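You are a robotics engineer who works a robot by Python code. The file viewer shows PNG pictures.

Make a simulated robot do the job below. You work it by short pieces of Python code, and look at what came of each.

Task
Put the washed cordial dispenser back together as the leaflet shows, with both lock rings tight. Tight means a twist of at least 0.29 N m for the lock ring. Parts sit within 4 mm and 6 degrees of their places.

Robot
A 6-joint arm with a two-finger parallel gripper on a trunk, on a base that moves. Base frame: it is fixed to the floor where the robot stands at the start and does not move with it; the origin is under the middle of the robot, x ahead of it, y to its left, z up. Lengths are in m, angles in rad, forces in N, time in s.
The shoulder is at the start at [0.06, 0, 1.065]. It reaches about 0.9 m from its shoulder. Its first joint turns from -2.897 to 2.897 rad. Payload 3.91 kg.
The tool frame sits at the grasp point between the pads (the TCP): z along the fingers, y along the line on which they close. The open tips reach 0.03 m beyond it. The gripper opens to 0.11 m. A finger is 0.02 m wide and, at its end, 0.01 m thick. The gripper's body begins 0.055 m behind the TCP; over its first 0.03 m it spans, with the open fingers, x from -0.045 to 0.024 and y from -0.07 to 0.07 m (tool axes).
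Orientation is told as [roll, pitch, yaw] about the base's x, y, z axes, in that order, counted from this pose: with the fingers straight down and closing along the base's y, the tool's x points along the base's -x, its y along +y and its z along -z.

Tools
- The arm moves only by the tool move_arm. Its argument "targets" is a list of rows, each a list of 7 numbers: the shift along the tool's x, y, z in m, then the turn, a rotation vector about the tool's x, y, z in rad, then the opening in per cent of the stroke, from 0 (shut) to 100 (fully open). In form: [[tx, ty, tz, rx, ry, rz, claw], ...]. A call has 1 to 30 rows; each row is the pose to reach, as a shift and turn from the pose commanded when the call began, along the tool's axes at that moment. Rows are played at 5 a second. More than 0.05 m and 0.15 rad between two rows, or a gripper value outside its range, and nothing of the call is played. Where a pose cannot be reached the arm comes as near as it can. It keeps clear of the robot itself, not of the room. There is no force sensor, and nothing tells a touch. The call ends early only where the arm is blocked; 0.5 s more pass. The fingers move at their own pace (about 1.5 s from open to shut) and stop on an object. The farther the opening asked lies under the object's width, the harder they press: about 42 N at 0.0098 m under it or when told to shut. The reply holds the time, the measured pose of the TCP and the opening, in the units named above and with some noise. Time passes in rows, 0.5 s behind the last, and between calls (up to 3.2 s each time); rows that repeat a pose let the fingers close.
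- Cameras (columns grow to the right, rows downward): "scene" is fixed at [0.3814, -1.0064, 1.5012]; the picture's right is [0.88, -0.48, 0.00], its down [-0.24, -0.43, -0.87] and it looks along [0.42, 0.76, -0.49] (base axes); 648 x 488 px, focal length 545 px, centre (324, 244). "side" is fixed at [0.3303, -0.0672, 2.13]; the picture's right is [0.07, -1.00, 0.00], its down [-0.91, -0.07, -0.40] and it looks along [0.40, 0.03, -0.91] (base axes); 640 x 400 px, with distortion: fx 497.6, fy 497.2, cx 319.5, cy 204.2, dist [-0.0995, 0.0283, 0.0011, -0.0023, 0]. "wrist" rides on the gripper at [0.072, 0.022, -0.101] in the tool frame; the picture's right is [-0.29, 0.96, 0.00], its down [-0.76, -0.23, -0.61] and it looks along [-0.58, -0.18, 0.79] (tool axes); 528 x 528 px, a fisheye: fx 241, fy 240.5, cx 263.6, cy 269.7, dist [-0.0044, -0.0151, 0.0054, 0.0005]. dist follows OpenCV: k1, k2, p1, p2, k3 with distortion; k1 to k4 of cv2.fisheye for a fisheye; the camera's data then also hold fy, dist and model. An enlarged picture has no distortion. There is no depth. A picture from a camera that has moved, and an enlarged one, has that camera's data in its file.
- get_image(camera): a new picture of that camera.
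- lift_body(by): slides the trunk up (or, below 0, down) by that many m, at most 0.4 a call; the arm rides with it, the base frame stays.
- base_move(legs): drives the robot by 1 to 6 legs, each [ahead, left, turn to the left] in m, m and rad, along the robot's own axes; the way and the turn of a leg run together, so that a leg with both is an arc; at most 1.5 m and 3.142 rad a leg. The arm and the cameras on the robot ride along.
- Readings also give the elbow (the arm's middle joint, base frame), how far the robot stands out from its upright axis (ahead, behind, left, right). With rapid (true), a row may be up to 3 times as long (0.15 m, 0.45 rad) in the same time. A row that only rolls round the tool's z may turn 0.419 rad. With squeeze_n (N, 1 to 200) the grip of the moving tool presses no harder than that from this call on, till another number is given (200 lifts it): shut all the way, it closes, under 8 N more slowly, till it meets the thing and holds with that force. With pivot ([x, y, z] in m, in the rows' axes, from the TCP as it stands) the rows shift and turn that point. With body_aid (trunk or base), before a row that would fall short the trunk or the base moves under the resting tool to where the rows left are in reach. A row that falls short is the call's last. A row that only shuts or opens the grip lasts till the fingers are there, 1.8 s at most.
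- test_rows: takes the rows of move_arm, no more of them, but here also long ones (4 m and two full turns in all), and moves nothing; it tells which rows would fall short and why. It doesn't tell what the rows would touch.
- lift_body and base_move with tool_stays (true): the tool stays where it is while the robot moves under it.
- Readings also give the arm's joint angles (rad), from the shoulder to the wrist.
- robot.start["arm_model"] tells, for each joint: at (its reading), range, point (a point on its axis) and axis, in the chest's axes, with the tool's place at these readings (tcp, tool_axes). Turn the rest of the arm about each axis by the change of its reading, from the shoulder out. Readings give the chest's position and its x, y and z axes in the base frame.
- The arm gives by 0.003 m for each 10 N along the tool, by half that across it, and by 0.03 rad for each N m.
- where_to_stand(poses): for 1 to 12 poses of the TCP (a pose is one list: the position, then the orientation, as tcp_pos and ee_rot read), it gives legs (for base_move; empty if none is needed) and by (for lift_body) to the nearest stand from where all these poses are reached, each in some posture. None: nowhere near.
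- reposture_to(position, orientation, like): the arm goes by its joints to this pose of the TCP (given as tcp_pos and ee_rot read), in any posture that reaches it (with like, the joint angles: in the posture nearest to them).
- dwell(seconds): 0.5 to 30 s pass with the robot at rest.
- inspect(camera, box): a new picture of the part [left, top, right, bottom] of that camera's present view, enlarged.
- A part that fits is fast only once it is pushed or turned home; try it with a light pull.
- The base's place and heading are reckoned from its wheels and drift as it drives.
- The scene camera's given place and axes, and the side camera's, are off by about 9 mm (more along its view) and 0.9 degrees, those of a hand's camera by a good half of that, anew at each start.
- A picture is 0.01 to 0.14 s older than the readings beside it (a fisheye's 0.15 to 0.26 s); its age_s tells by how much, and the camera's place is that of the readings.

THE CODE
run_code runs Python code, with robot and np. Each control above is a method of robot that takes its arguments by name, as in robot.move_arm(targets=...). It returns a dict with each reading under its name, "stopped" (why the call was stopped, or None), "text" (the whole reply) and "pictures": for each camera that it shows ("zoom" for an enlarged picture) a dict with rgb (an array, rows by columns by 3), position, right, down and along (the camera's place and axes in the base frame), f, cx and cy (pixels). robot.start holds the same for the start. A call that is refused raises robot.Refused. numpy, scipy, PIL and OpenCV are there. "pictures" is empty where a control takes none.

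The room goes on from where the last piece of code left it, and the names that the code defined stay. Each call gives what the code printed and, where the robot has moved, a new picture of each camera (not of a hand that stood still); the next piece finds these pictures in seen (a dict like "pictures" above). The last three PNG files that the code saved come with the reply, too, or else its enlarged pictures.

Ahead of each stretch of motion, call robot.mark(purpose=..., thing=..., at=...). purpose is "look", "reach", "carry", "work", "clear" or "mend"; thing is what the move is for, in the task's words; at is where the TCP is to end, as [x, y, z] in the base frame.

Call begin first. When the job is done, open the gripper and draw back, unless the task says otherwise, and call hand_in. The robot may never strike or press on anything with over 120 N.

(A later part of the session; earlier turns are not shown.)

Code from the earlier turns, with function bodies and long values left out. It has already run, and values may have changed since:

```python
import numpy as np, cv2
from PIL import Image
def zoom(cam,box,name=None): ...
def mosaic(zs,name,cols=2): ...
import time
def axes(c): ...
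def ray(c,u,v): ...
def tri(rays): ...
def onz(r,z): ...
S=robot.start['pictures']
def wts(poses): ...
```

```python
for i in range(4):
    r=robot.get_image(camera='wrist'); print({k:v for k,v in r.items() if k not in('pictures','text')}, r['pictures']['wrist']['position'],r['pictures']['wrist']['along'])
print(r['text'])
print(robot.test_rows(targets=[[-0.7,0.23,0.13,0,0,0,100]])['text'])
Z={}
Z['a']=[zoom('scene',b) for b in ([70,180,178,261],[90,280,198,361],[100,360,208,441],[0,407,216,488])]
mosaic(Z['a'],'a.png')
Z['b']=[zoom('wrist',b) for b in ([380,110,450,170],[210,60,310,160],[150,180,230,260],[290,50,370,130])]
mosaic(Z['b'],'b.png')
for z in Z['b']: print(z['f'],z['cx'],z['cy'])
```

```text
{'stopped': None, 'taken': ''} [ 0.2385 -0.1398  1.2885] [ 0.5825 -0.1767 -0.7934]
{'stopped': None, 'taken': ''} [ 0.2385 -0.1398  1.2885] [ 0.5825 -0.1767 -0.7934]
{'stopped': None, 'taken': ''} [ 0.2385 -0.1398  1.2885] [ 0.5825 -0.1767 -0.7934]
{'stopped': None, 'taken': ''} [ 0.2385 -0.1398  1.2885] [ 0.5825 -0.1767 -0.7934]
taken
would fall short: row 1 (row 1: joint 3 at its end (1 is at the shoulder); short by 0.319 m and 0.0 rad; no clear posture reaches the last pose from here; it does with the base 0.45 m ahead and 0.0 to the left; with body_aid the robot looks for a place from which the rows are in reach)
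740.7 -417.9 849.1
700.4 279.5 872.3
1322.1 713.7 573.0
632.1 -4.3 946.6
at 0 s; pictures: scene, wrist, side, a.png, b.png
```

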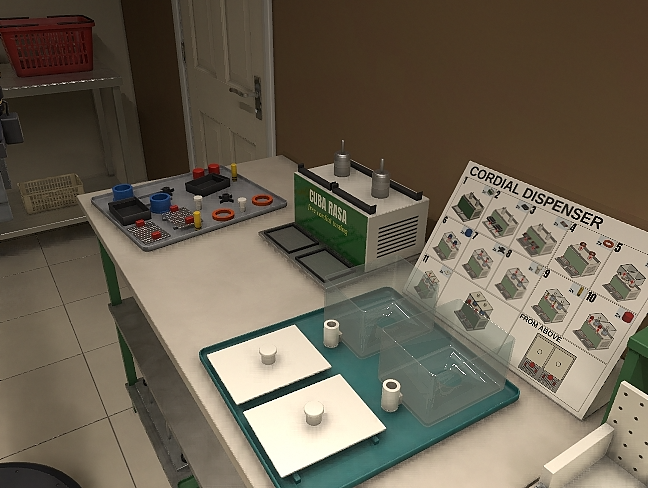

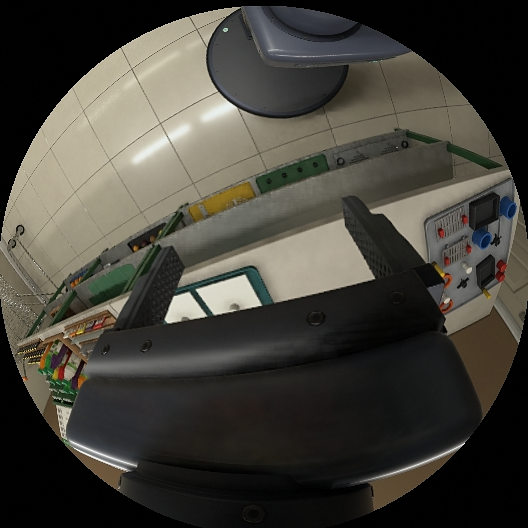

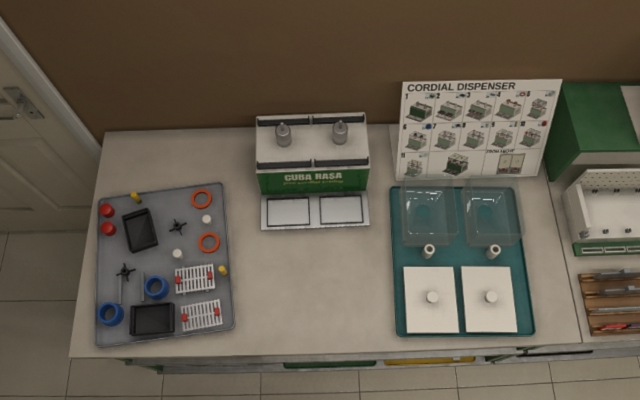

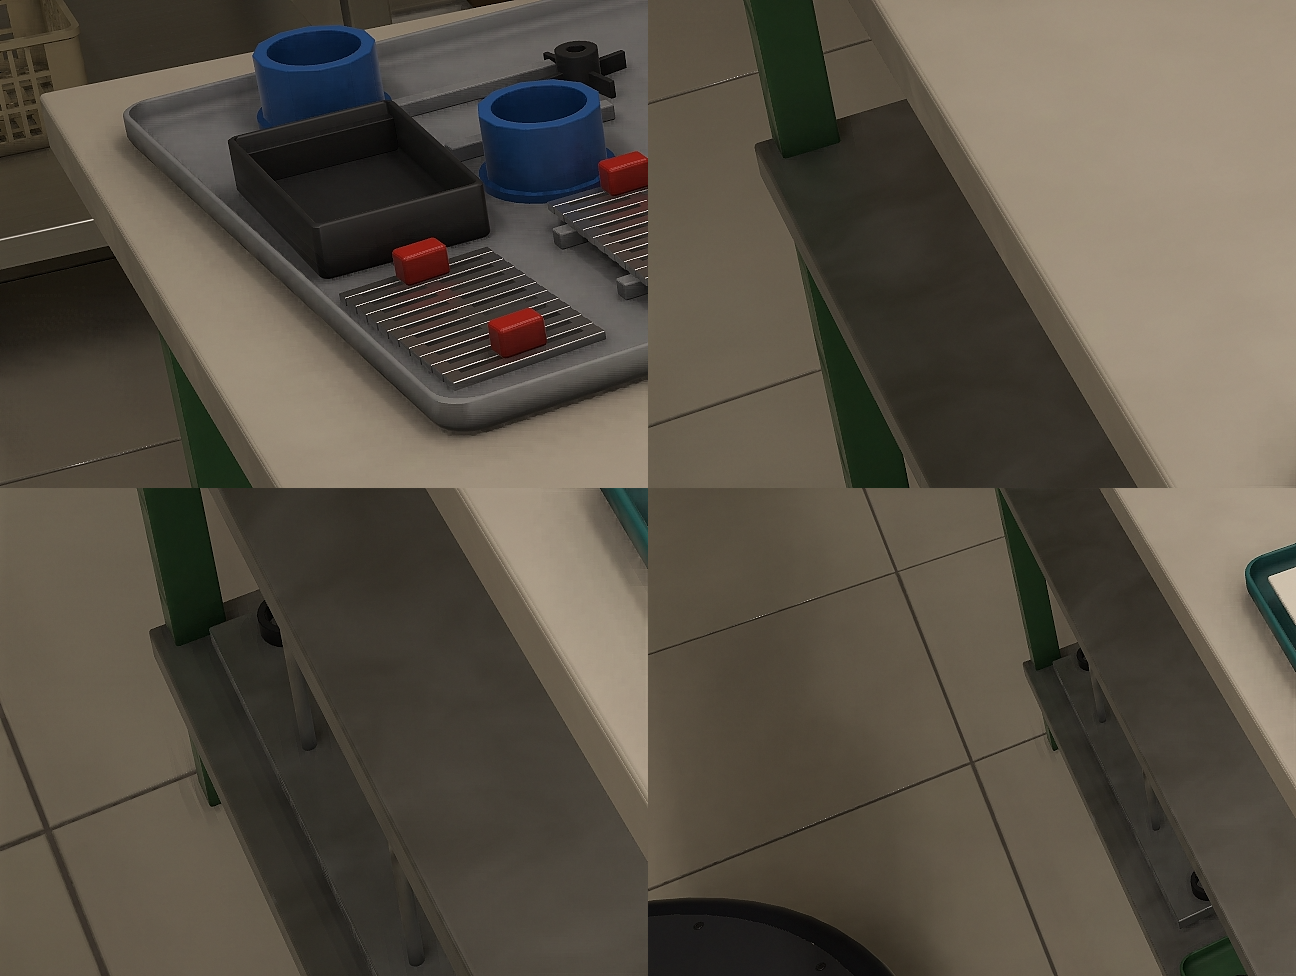

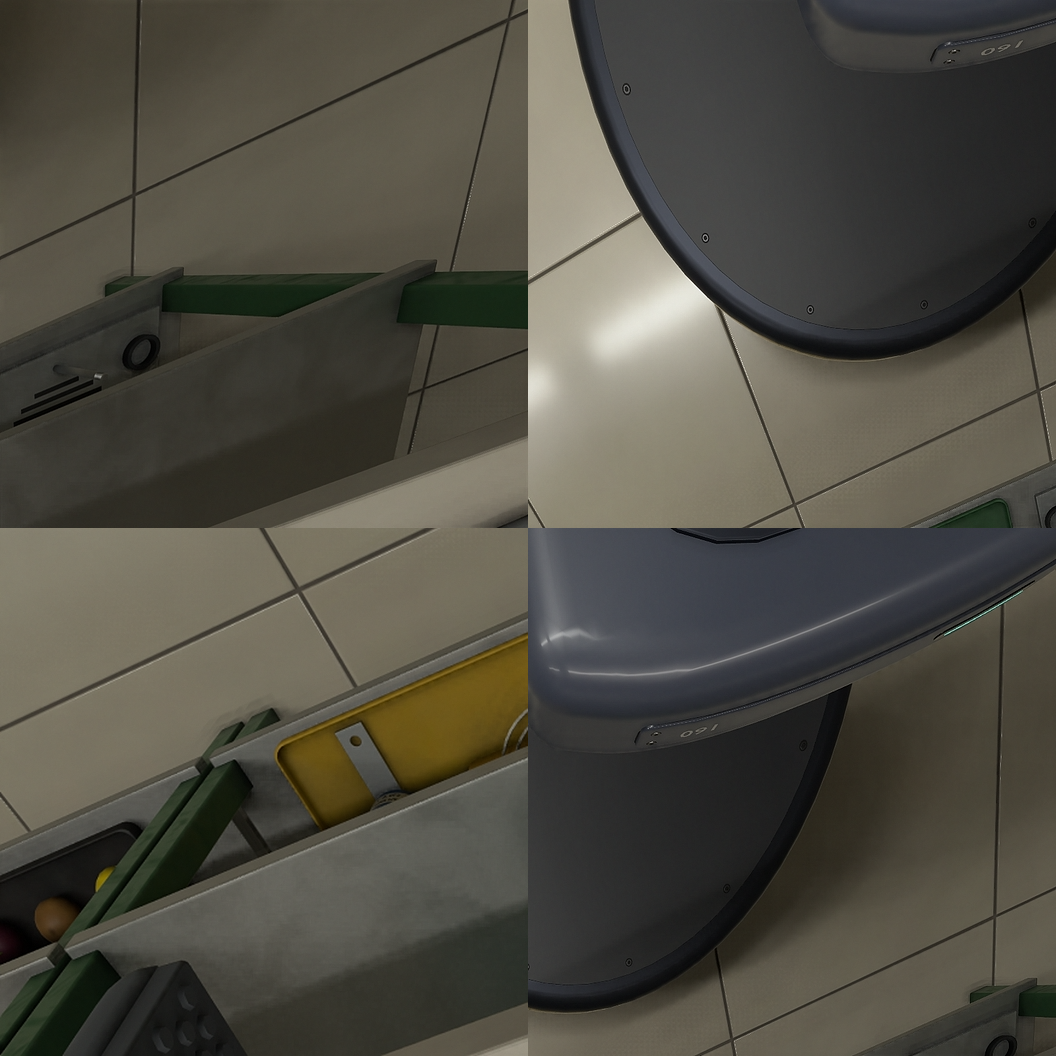

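```python
a=Z['a'];b=Z['b']
for n,r1,r2 in [('low',ray(a[2],150,143),ray(b[0],183,268)),('mid',ray(a[1],108,142),ray(b[0],436,260)),('foot',ray(a[2],211,319),ray(b[0],105,283)),('tile',ray(a[2],48,341),ray(b[0],134,195)),('screw',ray(a[3],174,479),ray(b[3],198,360)),('screw',ray(a[3],51,438),ray(b[3],275,217))]:
    print(n,tri([r1,r2]))
for uv in [(98,89),(177,238),(282,310),(396,304),(504,222)]:
    for zz in (0.05,0.1,0.15,0.2):
        p=onz(ray(b[1],*uv),zz); print(uv,zz,p,np.hypot(p[0],p[1]),np.degrees(np.arctan2(p[1],p[0])))
print(onz(ray(b[2],245,250),0.13),onz(ray(b[2],205,235),0.17))
```

```text
low (array([0.4444, 0.5653, 0.1425]), [np.float64(0.006771525053304157), np.float64(0.00677152505330409)])
mid (array([0.448 , 0.5734, 0.4735]), [np.float64(0.01102908498197464), np.float64(0.011029084981974663)])
foot (array([0.4533, 0.5437, 0.016 ]), [np.float64(0.006759714608025964), np.float64(0.0067597146080259915)])
tile (array([0.3653, 0.5626, 0.0258]), [np.float64(0.006465277106321541), np.float64(0.006465277106321552)])
screw (array([0.219 , 0.1133, 0.285 ]), [np.float64(0.0026521451230003506), np.float64(0.0026521451230003667)])
screw (array([0.1308, 0.1998, 0.2941]), [np.float64(0.0030364335341746063), np.float64(0.00303643353417469)])
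(98, 89) 0.05 [-0.0489 -0.2816  0.05  ] 0.2858370563924624 -99.85156556719458
(98, 89) 0.1 [-0.0373 -0.2759  0.1   ] 0.27840696935317505 -97.69999944131739
(98, 89) 0.15 [-0.0257 -0.2702  0.15  ] 0.2713906418803798 -95.4338448998986
(98, 89) 0.2 [-0.0141 -0.2644  0.2   ] 0.2648209632083196 -93.05136530534766
(177, 238) 0.05 [ 0.1023 -0.2407  0.05  ] 0.2615212298276946 -66.96207321841699
(177, 238) 0.1 [ 0.1078 -0.2366  0.1   ] 0.2600102032695662 -65.4960869892068
(177, 238) 0.15 [ 0.1133 -0.2325  0.15  ] 0.25867131775064967 -64.01394566799586
(177, 238) 0.2 [ 0.1188 -0.2284  0.2   ] 0.25750725837987404 -62.51739481955488
(282, 310) 0.05 [ 0.213  -0.1297  0.05  ] 0.24938488468278946 -31.330152382246684
(282, 310) 0.1 [ 0.214  -0.1301  0.1   ] 0.2504761903085716 -31.287695769861088
(282, 310) 0.15 [ 0.2151 -0.1305  0.15  ] 0.25156763227562046 -31.245607535888826
(282, 310) 0.2 [ 0.2161 -0.1309  0.2   ] 0.2526592088170274 -31.20388295147636
(396, 304) 0.05 [0.2521 0.0221 0.05  ] 0.25309605088465603 5.000808334447854
(396, 304) 0.1 [0.2516 0.0155 0.1   ] 0.2520609959348358 3.5318295634951564
(396, 304) 0.15 [0.251 0.009 0.15 ] 0.2511929307943523 2.0517188601918726
(396, 304) 0.2 [0.2505 0.0025 0.2   ] 0.25049359153797374 0.562344634172809
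(504, 222) 0.05 [0.211  0.1725 0.05  ] 0.27253806425872373 39.27329107264111
(504, 222) 0.1 [0.2121 0.1599 0.1   ] 0.2656226263417522 37.01553003731563
(504, 222) 0.15 [0.2132 0.1473 0.15  ] 0.2591412726701049 34.64098460880477
(504, 222) 0.2 [0.2143 0.1347 0.2   ] 0.25312734976502793 32.14915086052852
[ 0.6007 -0.7058  0.13  ] [ 0.5651 -0.7134  0.17  ]
at 0 s; pictures: none, as the robot has not moved
```

```python
CAM={k:{a:b for a,b in v.items() if a!='rgb'} for k,v in S.items()}
def rawpix(c,xn,yn):
    if c.get('model')=='fisheye':
        r=np.hypot(xn,yn); t=np.arctan(r); k=c['dist']; td=t*(1+k[0]*t**2+k[1]*t**4+k[2]*t**6+k[3]*t**8); s=td/np.maximum(r,1e-9)
        return c['cx']+c['f']*xn*s, c['cy']+c['fy']*yn*s
    if c.get('model')=='radial':
        k1,k2,p1,p2,k3=c['dist']; r2=xn*xn+yn*yn; s=1+k1*r2+k2*r2*r2
        return c['cx']+c['f']*(xn*s+2*p1*xn*yn+p2*(r2+2*xn*xn)), c['cy']+c['fy']*(yn*s+p1*(r2+2*yn*yn)+2*p2*xn*yn)
    return c['cx']+c['f']*xn, c['cy']+c['f']*yn
SIZE={'scene':(648,488),'side':(640,400),'wrist':(528,528)}
def normof(cam,u,v):
    c=CAM[cam]; o,d=ray(c,u,v); d=axes(c)@d; return d[0]/d[2],d[1]/d[2]
def big(cam,xc,yc,f,W=1280,H=960):
    # pinhole picture (same axes as camera) centred at normalised (xc,yc)
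    c=CAM[cam]; w,h=SIZE[cam]; cx=W/2-xc*f; cy=H/2-yc*f
    fe=min(f,6*c['f']); tw=w/fe*0.86; th=h/fe*0.86
    nx=int(np.ceil(W/f/tw)); ny=int(np.ceil(H/f/th))
    out=np.zeros((H,W,3),np.uint8); meta=None
    xs=np.linspace(0,W,nx+1).astype(int); ys=np.linspace(0,H,ny+1).astype(int)
    for i in range(nx):
        for j in range(ny):
            X,Y=np.meshgrid((np.linspace(xs[i],xs[i+1],3)-cx)/f,(np.linspace(ys[j],ys[j+1],3)-cy)/f)
            U,V=rawpix(c,X,Y)
            box=[max(0,int(U.min()-1)),max(0,int(V.min()-1)),min(w,int(U.max()+2)),min(h,int(V.max()+2))]
            if box[2]-box[0]<8 or box[3]-box[1]<8: continue
            try: z=robot.inspect(camera=cam,box=box)['pictures']['zoom']
            except robot.Refused as e: print('ref',e); continue
            meta=z
            gx,gy=np.meshgrid(np.arange(xs[i],xs[i+1])+0.5,np.arange(ys[j],ys[j+1])+0.5)
            mx=((gx-cx)/f*z['f']+z['cx']-0.5).astype(np.float32); my=((gy-cy)/f*z['f']+z['cy']-0.5).astype(np.float32)
            out[ys[j]:ys[j+1],xs[i]:xs[i+1]]=cv2.remap(z['rgb'],mx,my,cv2.INTER_CUBIC)
    return dict(rgb=out,f=f,cx=cx,cy=cy,cam=cam,**{k:np.array(meta[k]) for k in('position','right','down','along')})
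def enh(im,g=0.75): return (255*(im/255.)**g).astype(np.uint8)
def save(z,name,g=0.75): Image.fromarray(enh(z['rgb'] if isinstance(z,dict) else z,g)).save(name)
V={}
t=time.time()
V['s1']=big('scene',*normof('scene',190,205),3270,1300,700); save(V['s1'],'a.png')
V['t1']=big('side',*normof('side',160,268),2980,1100,1100); save(V['t1'],'b.png')
print(time.time()-t)
```

```text
9.512627601623535
at 0 s; pictures: a.png, b.png
```

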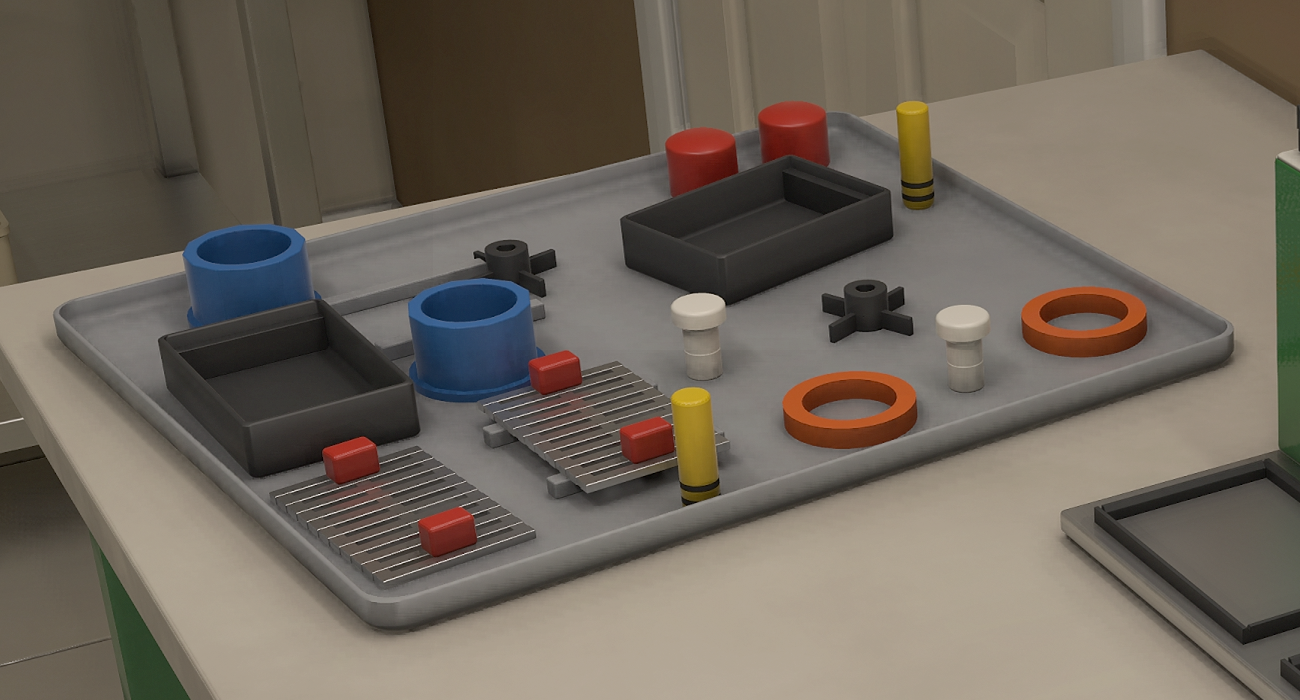

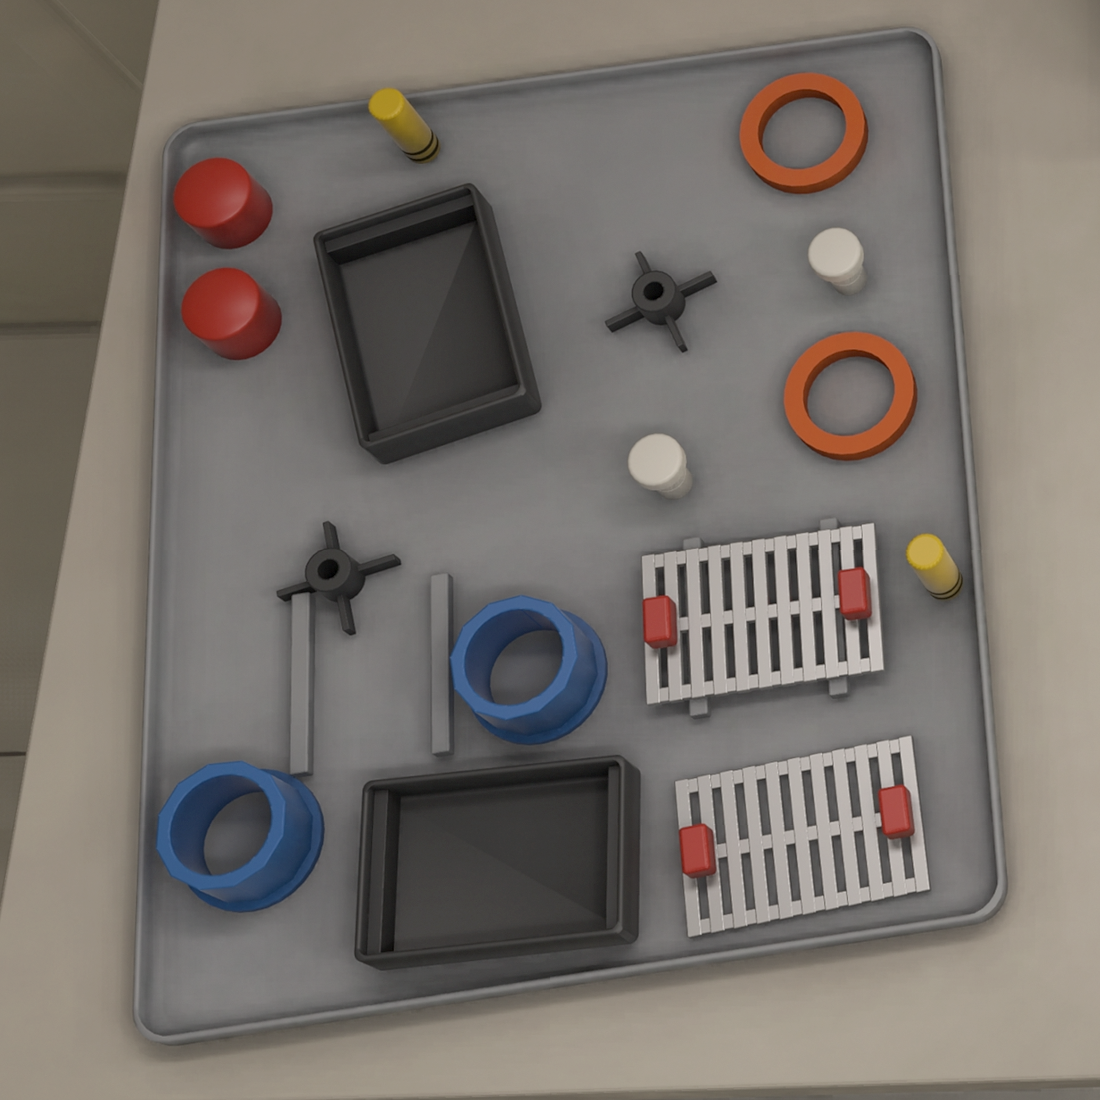

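```python
V['s2']=big('scene',*normof('scene',345,213),3270,1150,1000); save(V['s2'],'a.png')
V['t2']=big('side',*normof('side',313,170),2980*1.3,1100,1000); save(V['t2'],'b.png')
V['t3']=big('side',*normof('side',465,257),2980,1000,1050); save(V['t3'],'c.png')
```

```text
at 0 s; pictures: a.png, b.png, c.png
```

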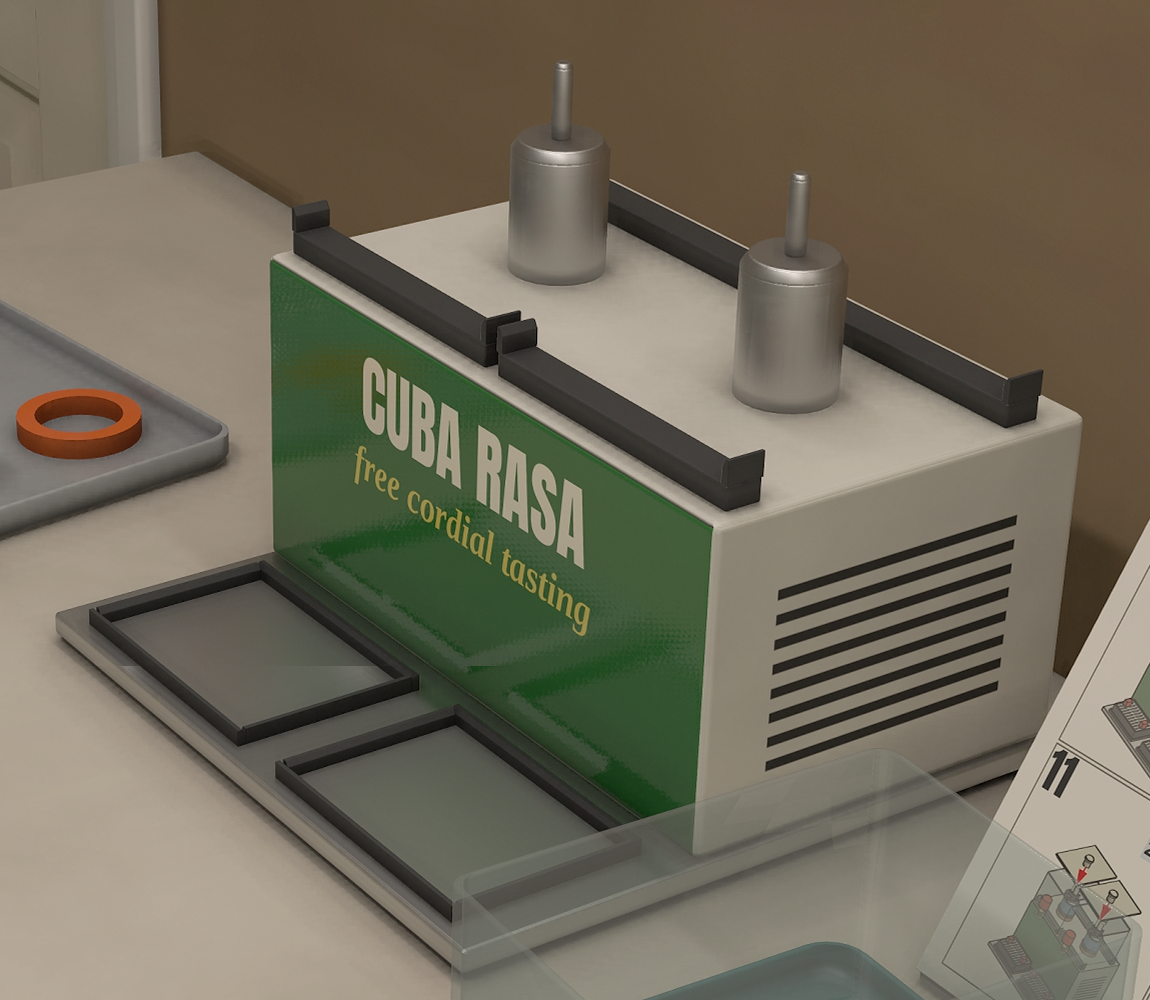

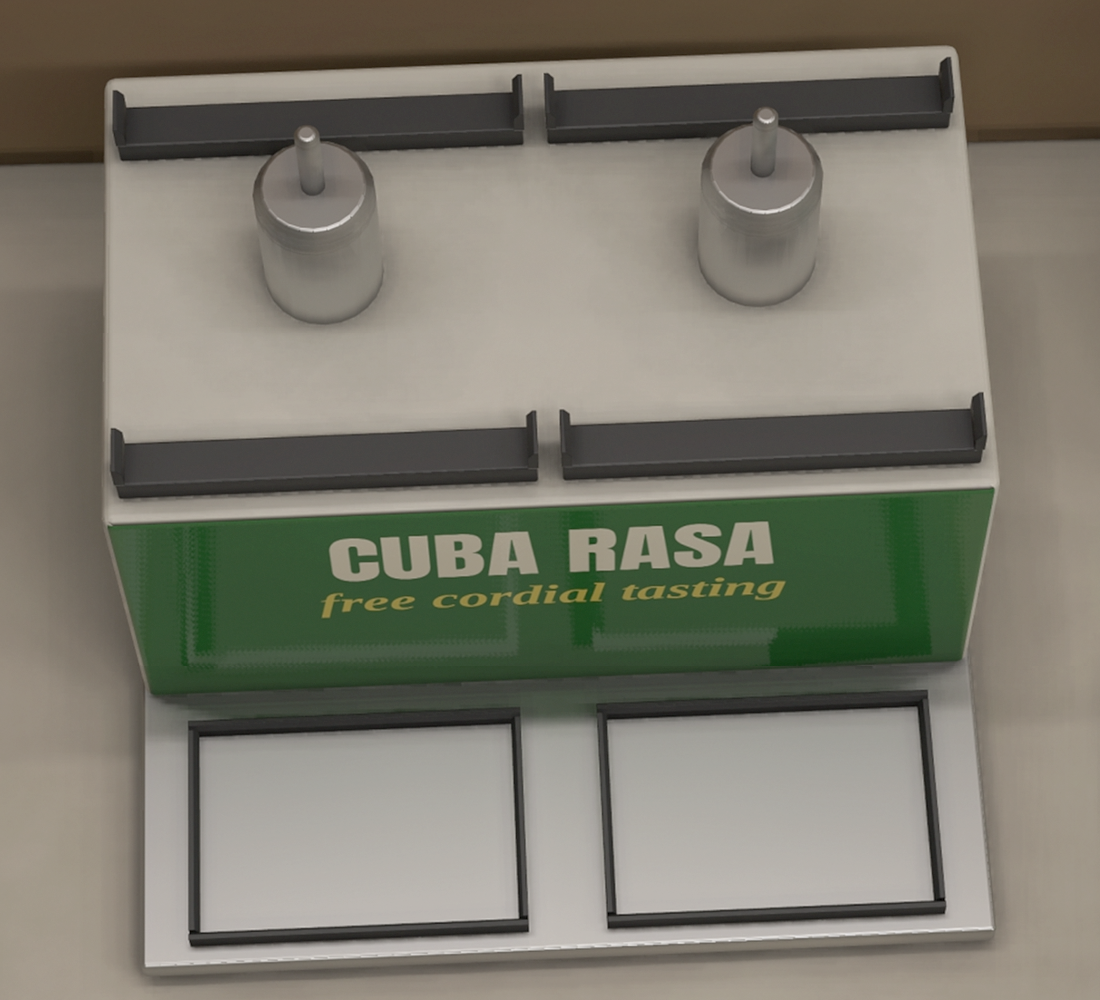

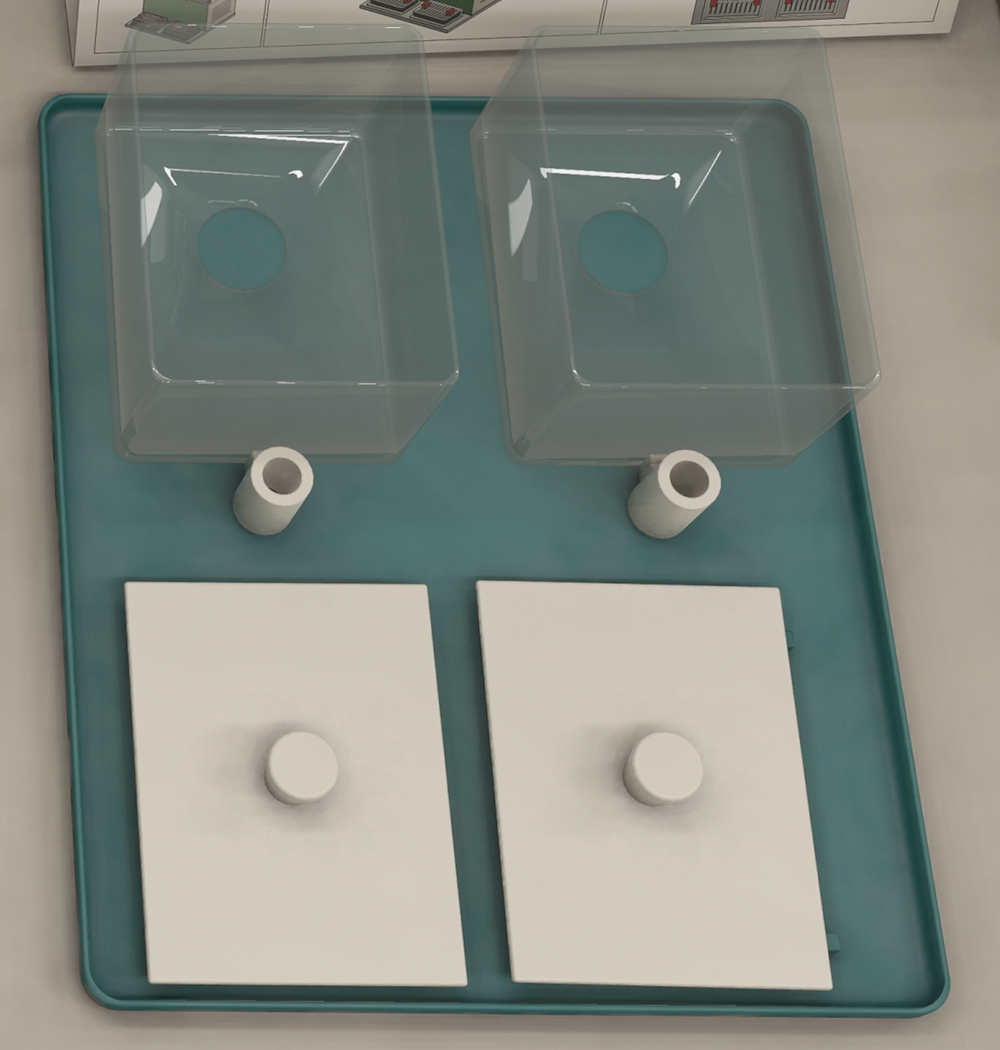

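```python
V['s3']=big('scene',*normof('scene',418,345),3270,1250,1100); save(V['s3'],'a.png',0.6)
V['s4']=big('scene',*normof('scene',295,403),3270,1200,1000); save(V['s4'],'b.png')
V['w1']=big('wrist',*normof('wrist',480,250),500,1200,900); save(V['w1'],'c.png')
```

```text
at 0 s; pictures: a.png, b.png, c.png
```

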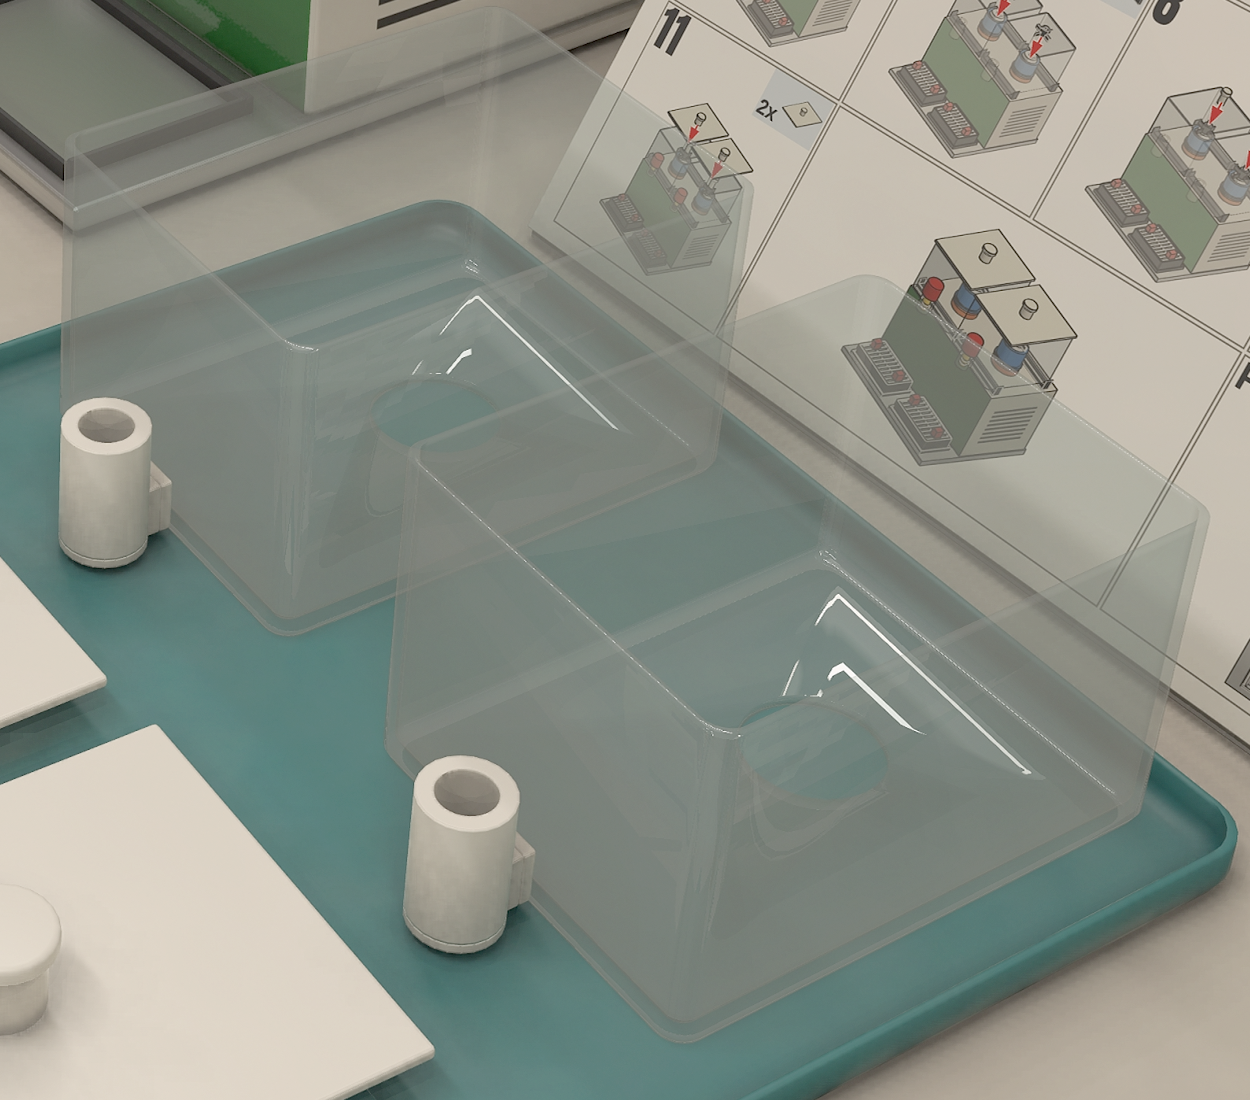

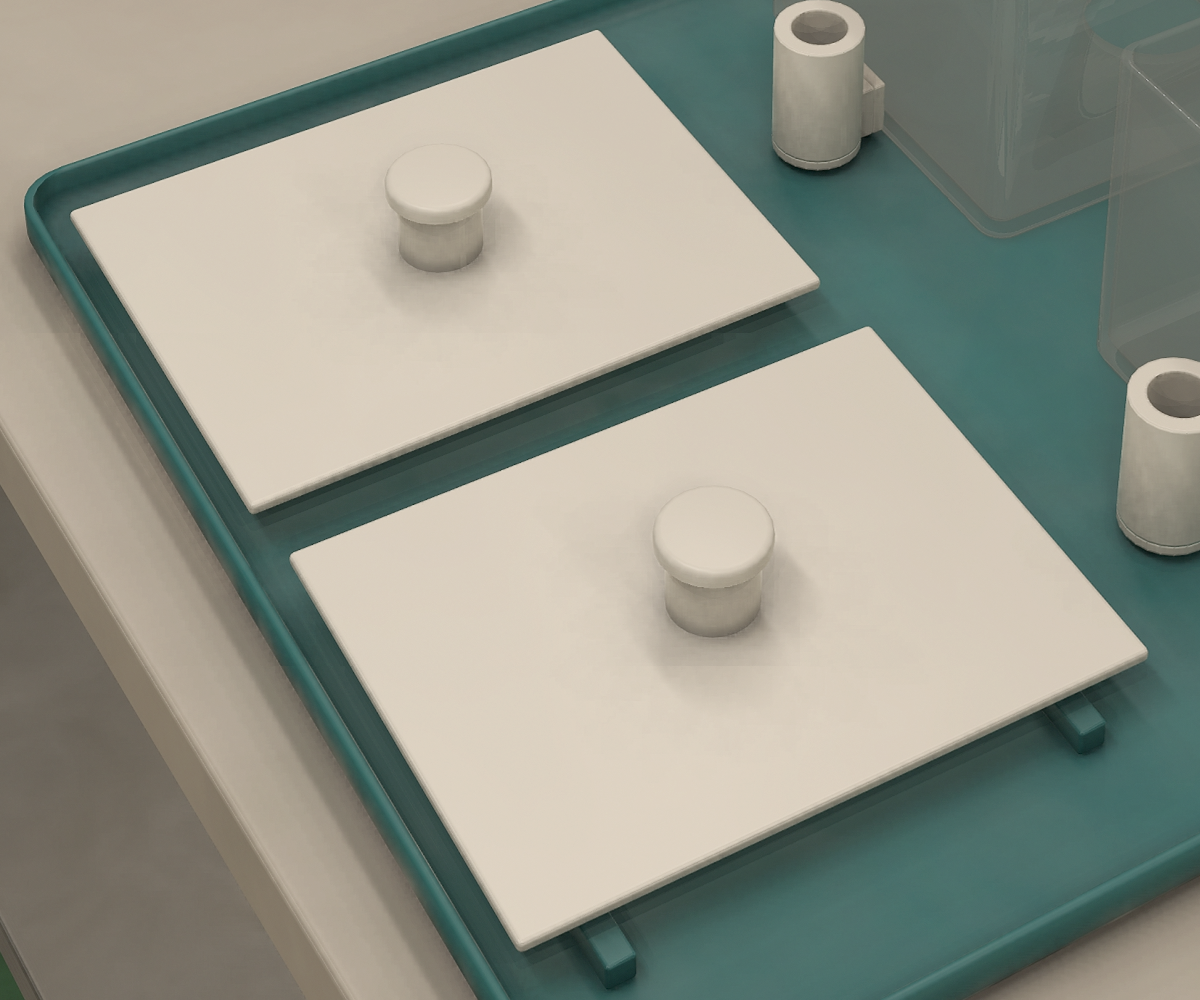

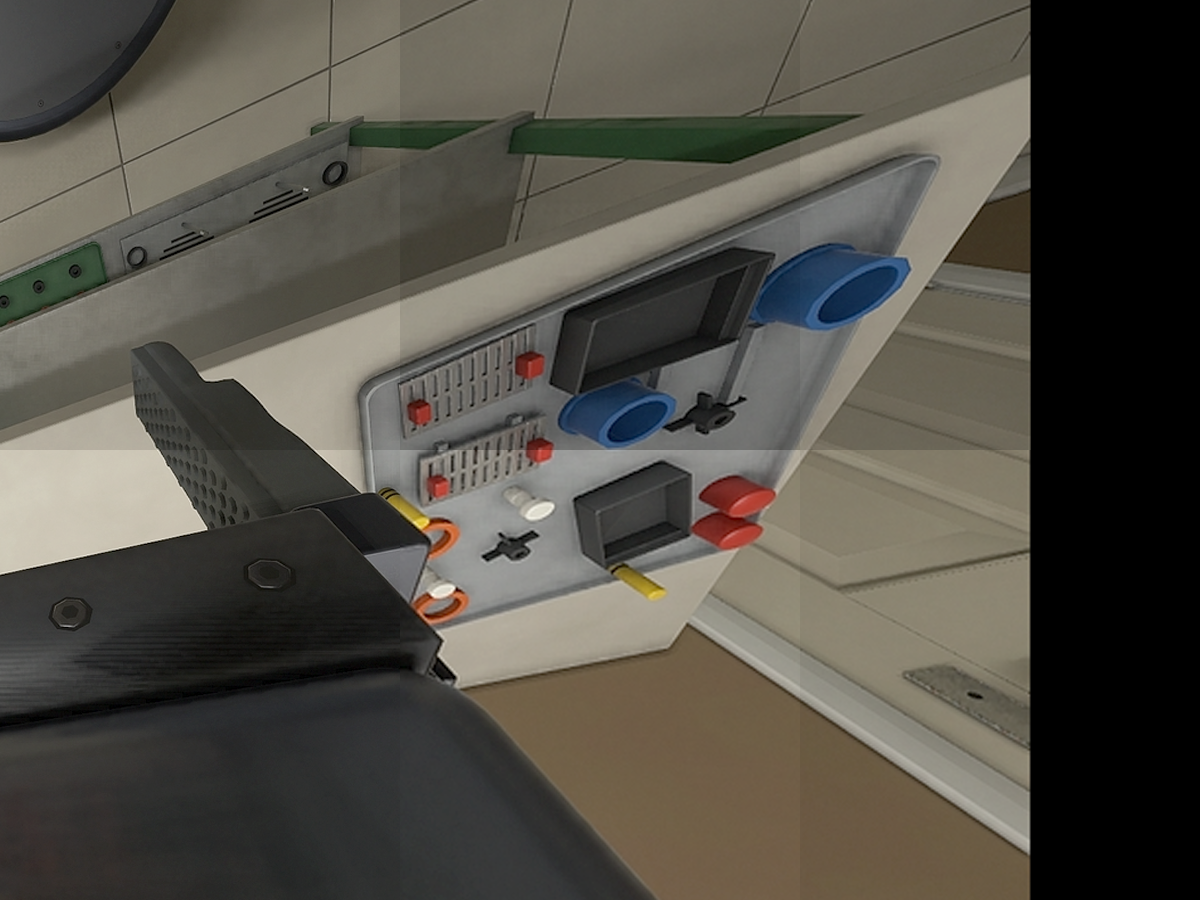

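```python
V['t4']=big('side',*normof('side',170,365),2000,1300,330); V['t5']=big('side',*normof('side',450,365),2000,1300,330)
mosaic([enh(V['t4']['rgb']),enh(V['t5']['rgb'])],'a.png',1)
V['w2']=big('wrist',*normof('wrist',262,235),1100,1400,1000); save(V['w2'],'b.png')
V['s5']=big('scene',*normof('scene',70,340),1800,560,1000); V['s6']=big('scene',*normof('scene',30,150),3270,500,1000)
mosaic([enh(V['s5']['rgb']),enh(V['s6']['rgb'],0.6)],'c.png')
```

```text
at 0 s; pictures: a.png, b.png, c.png
```

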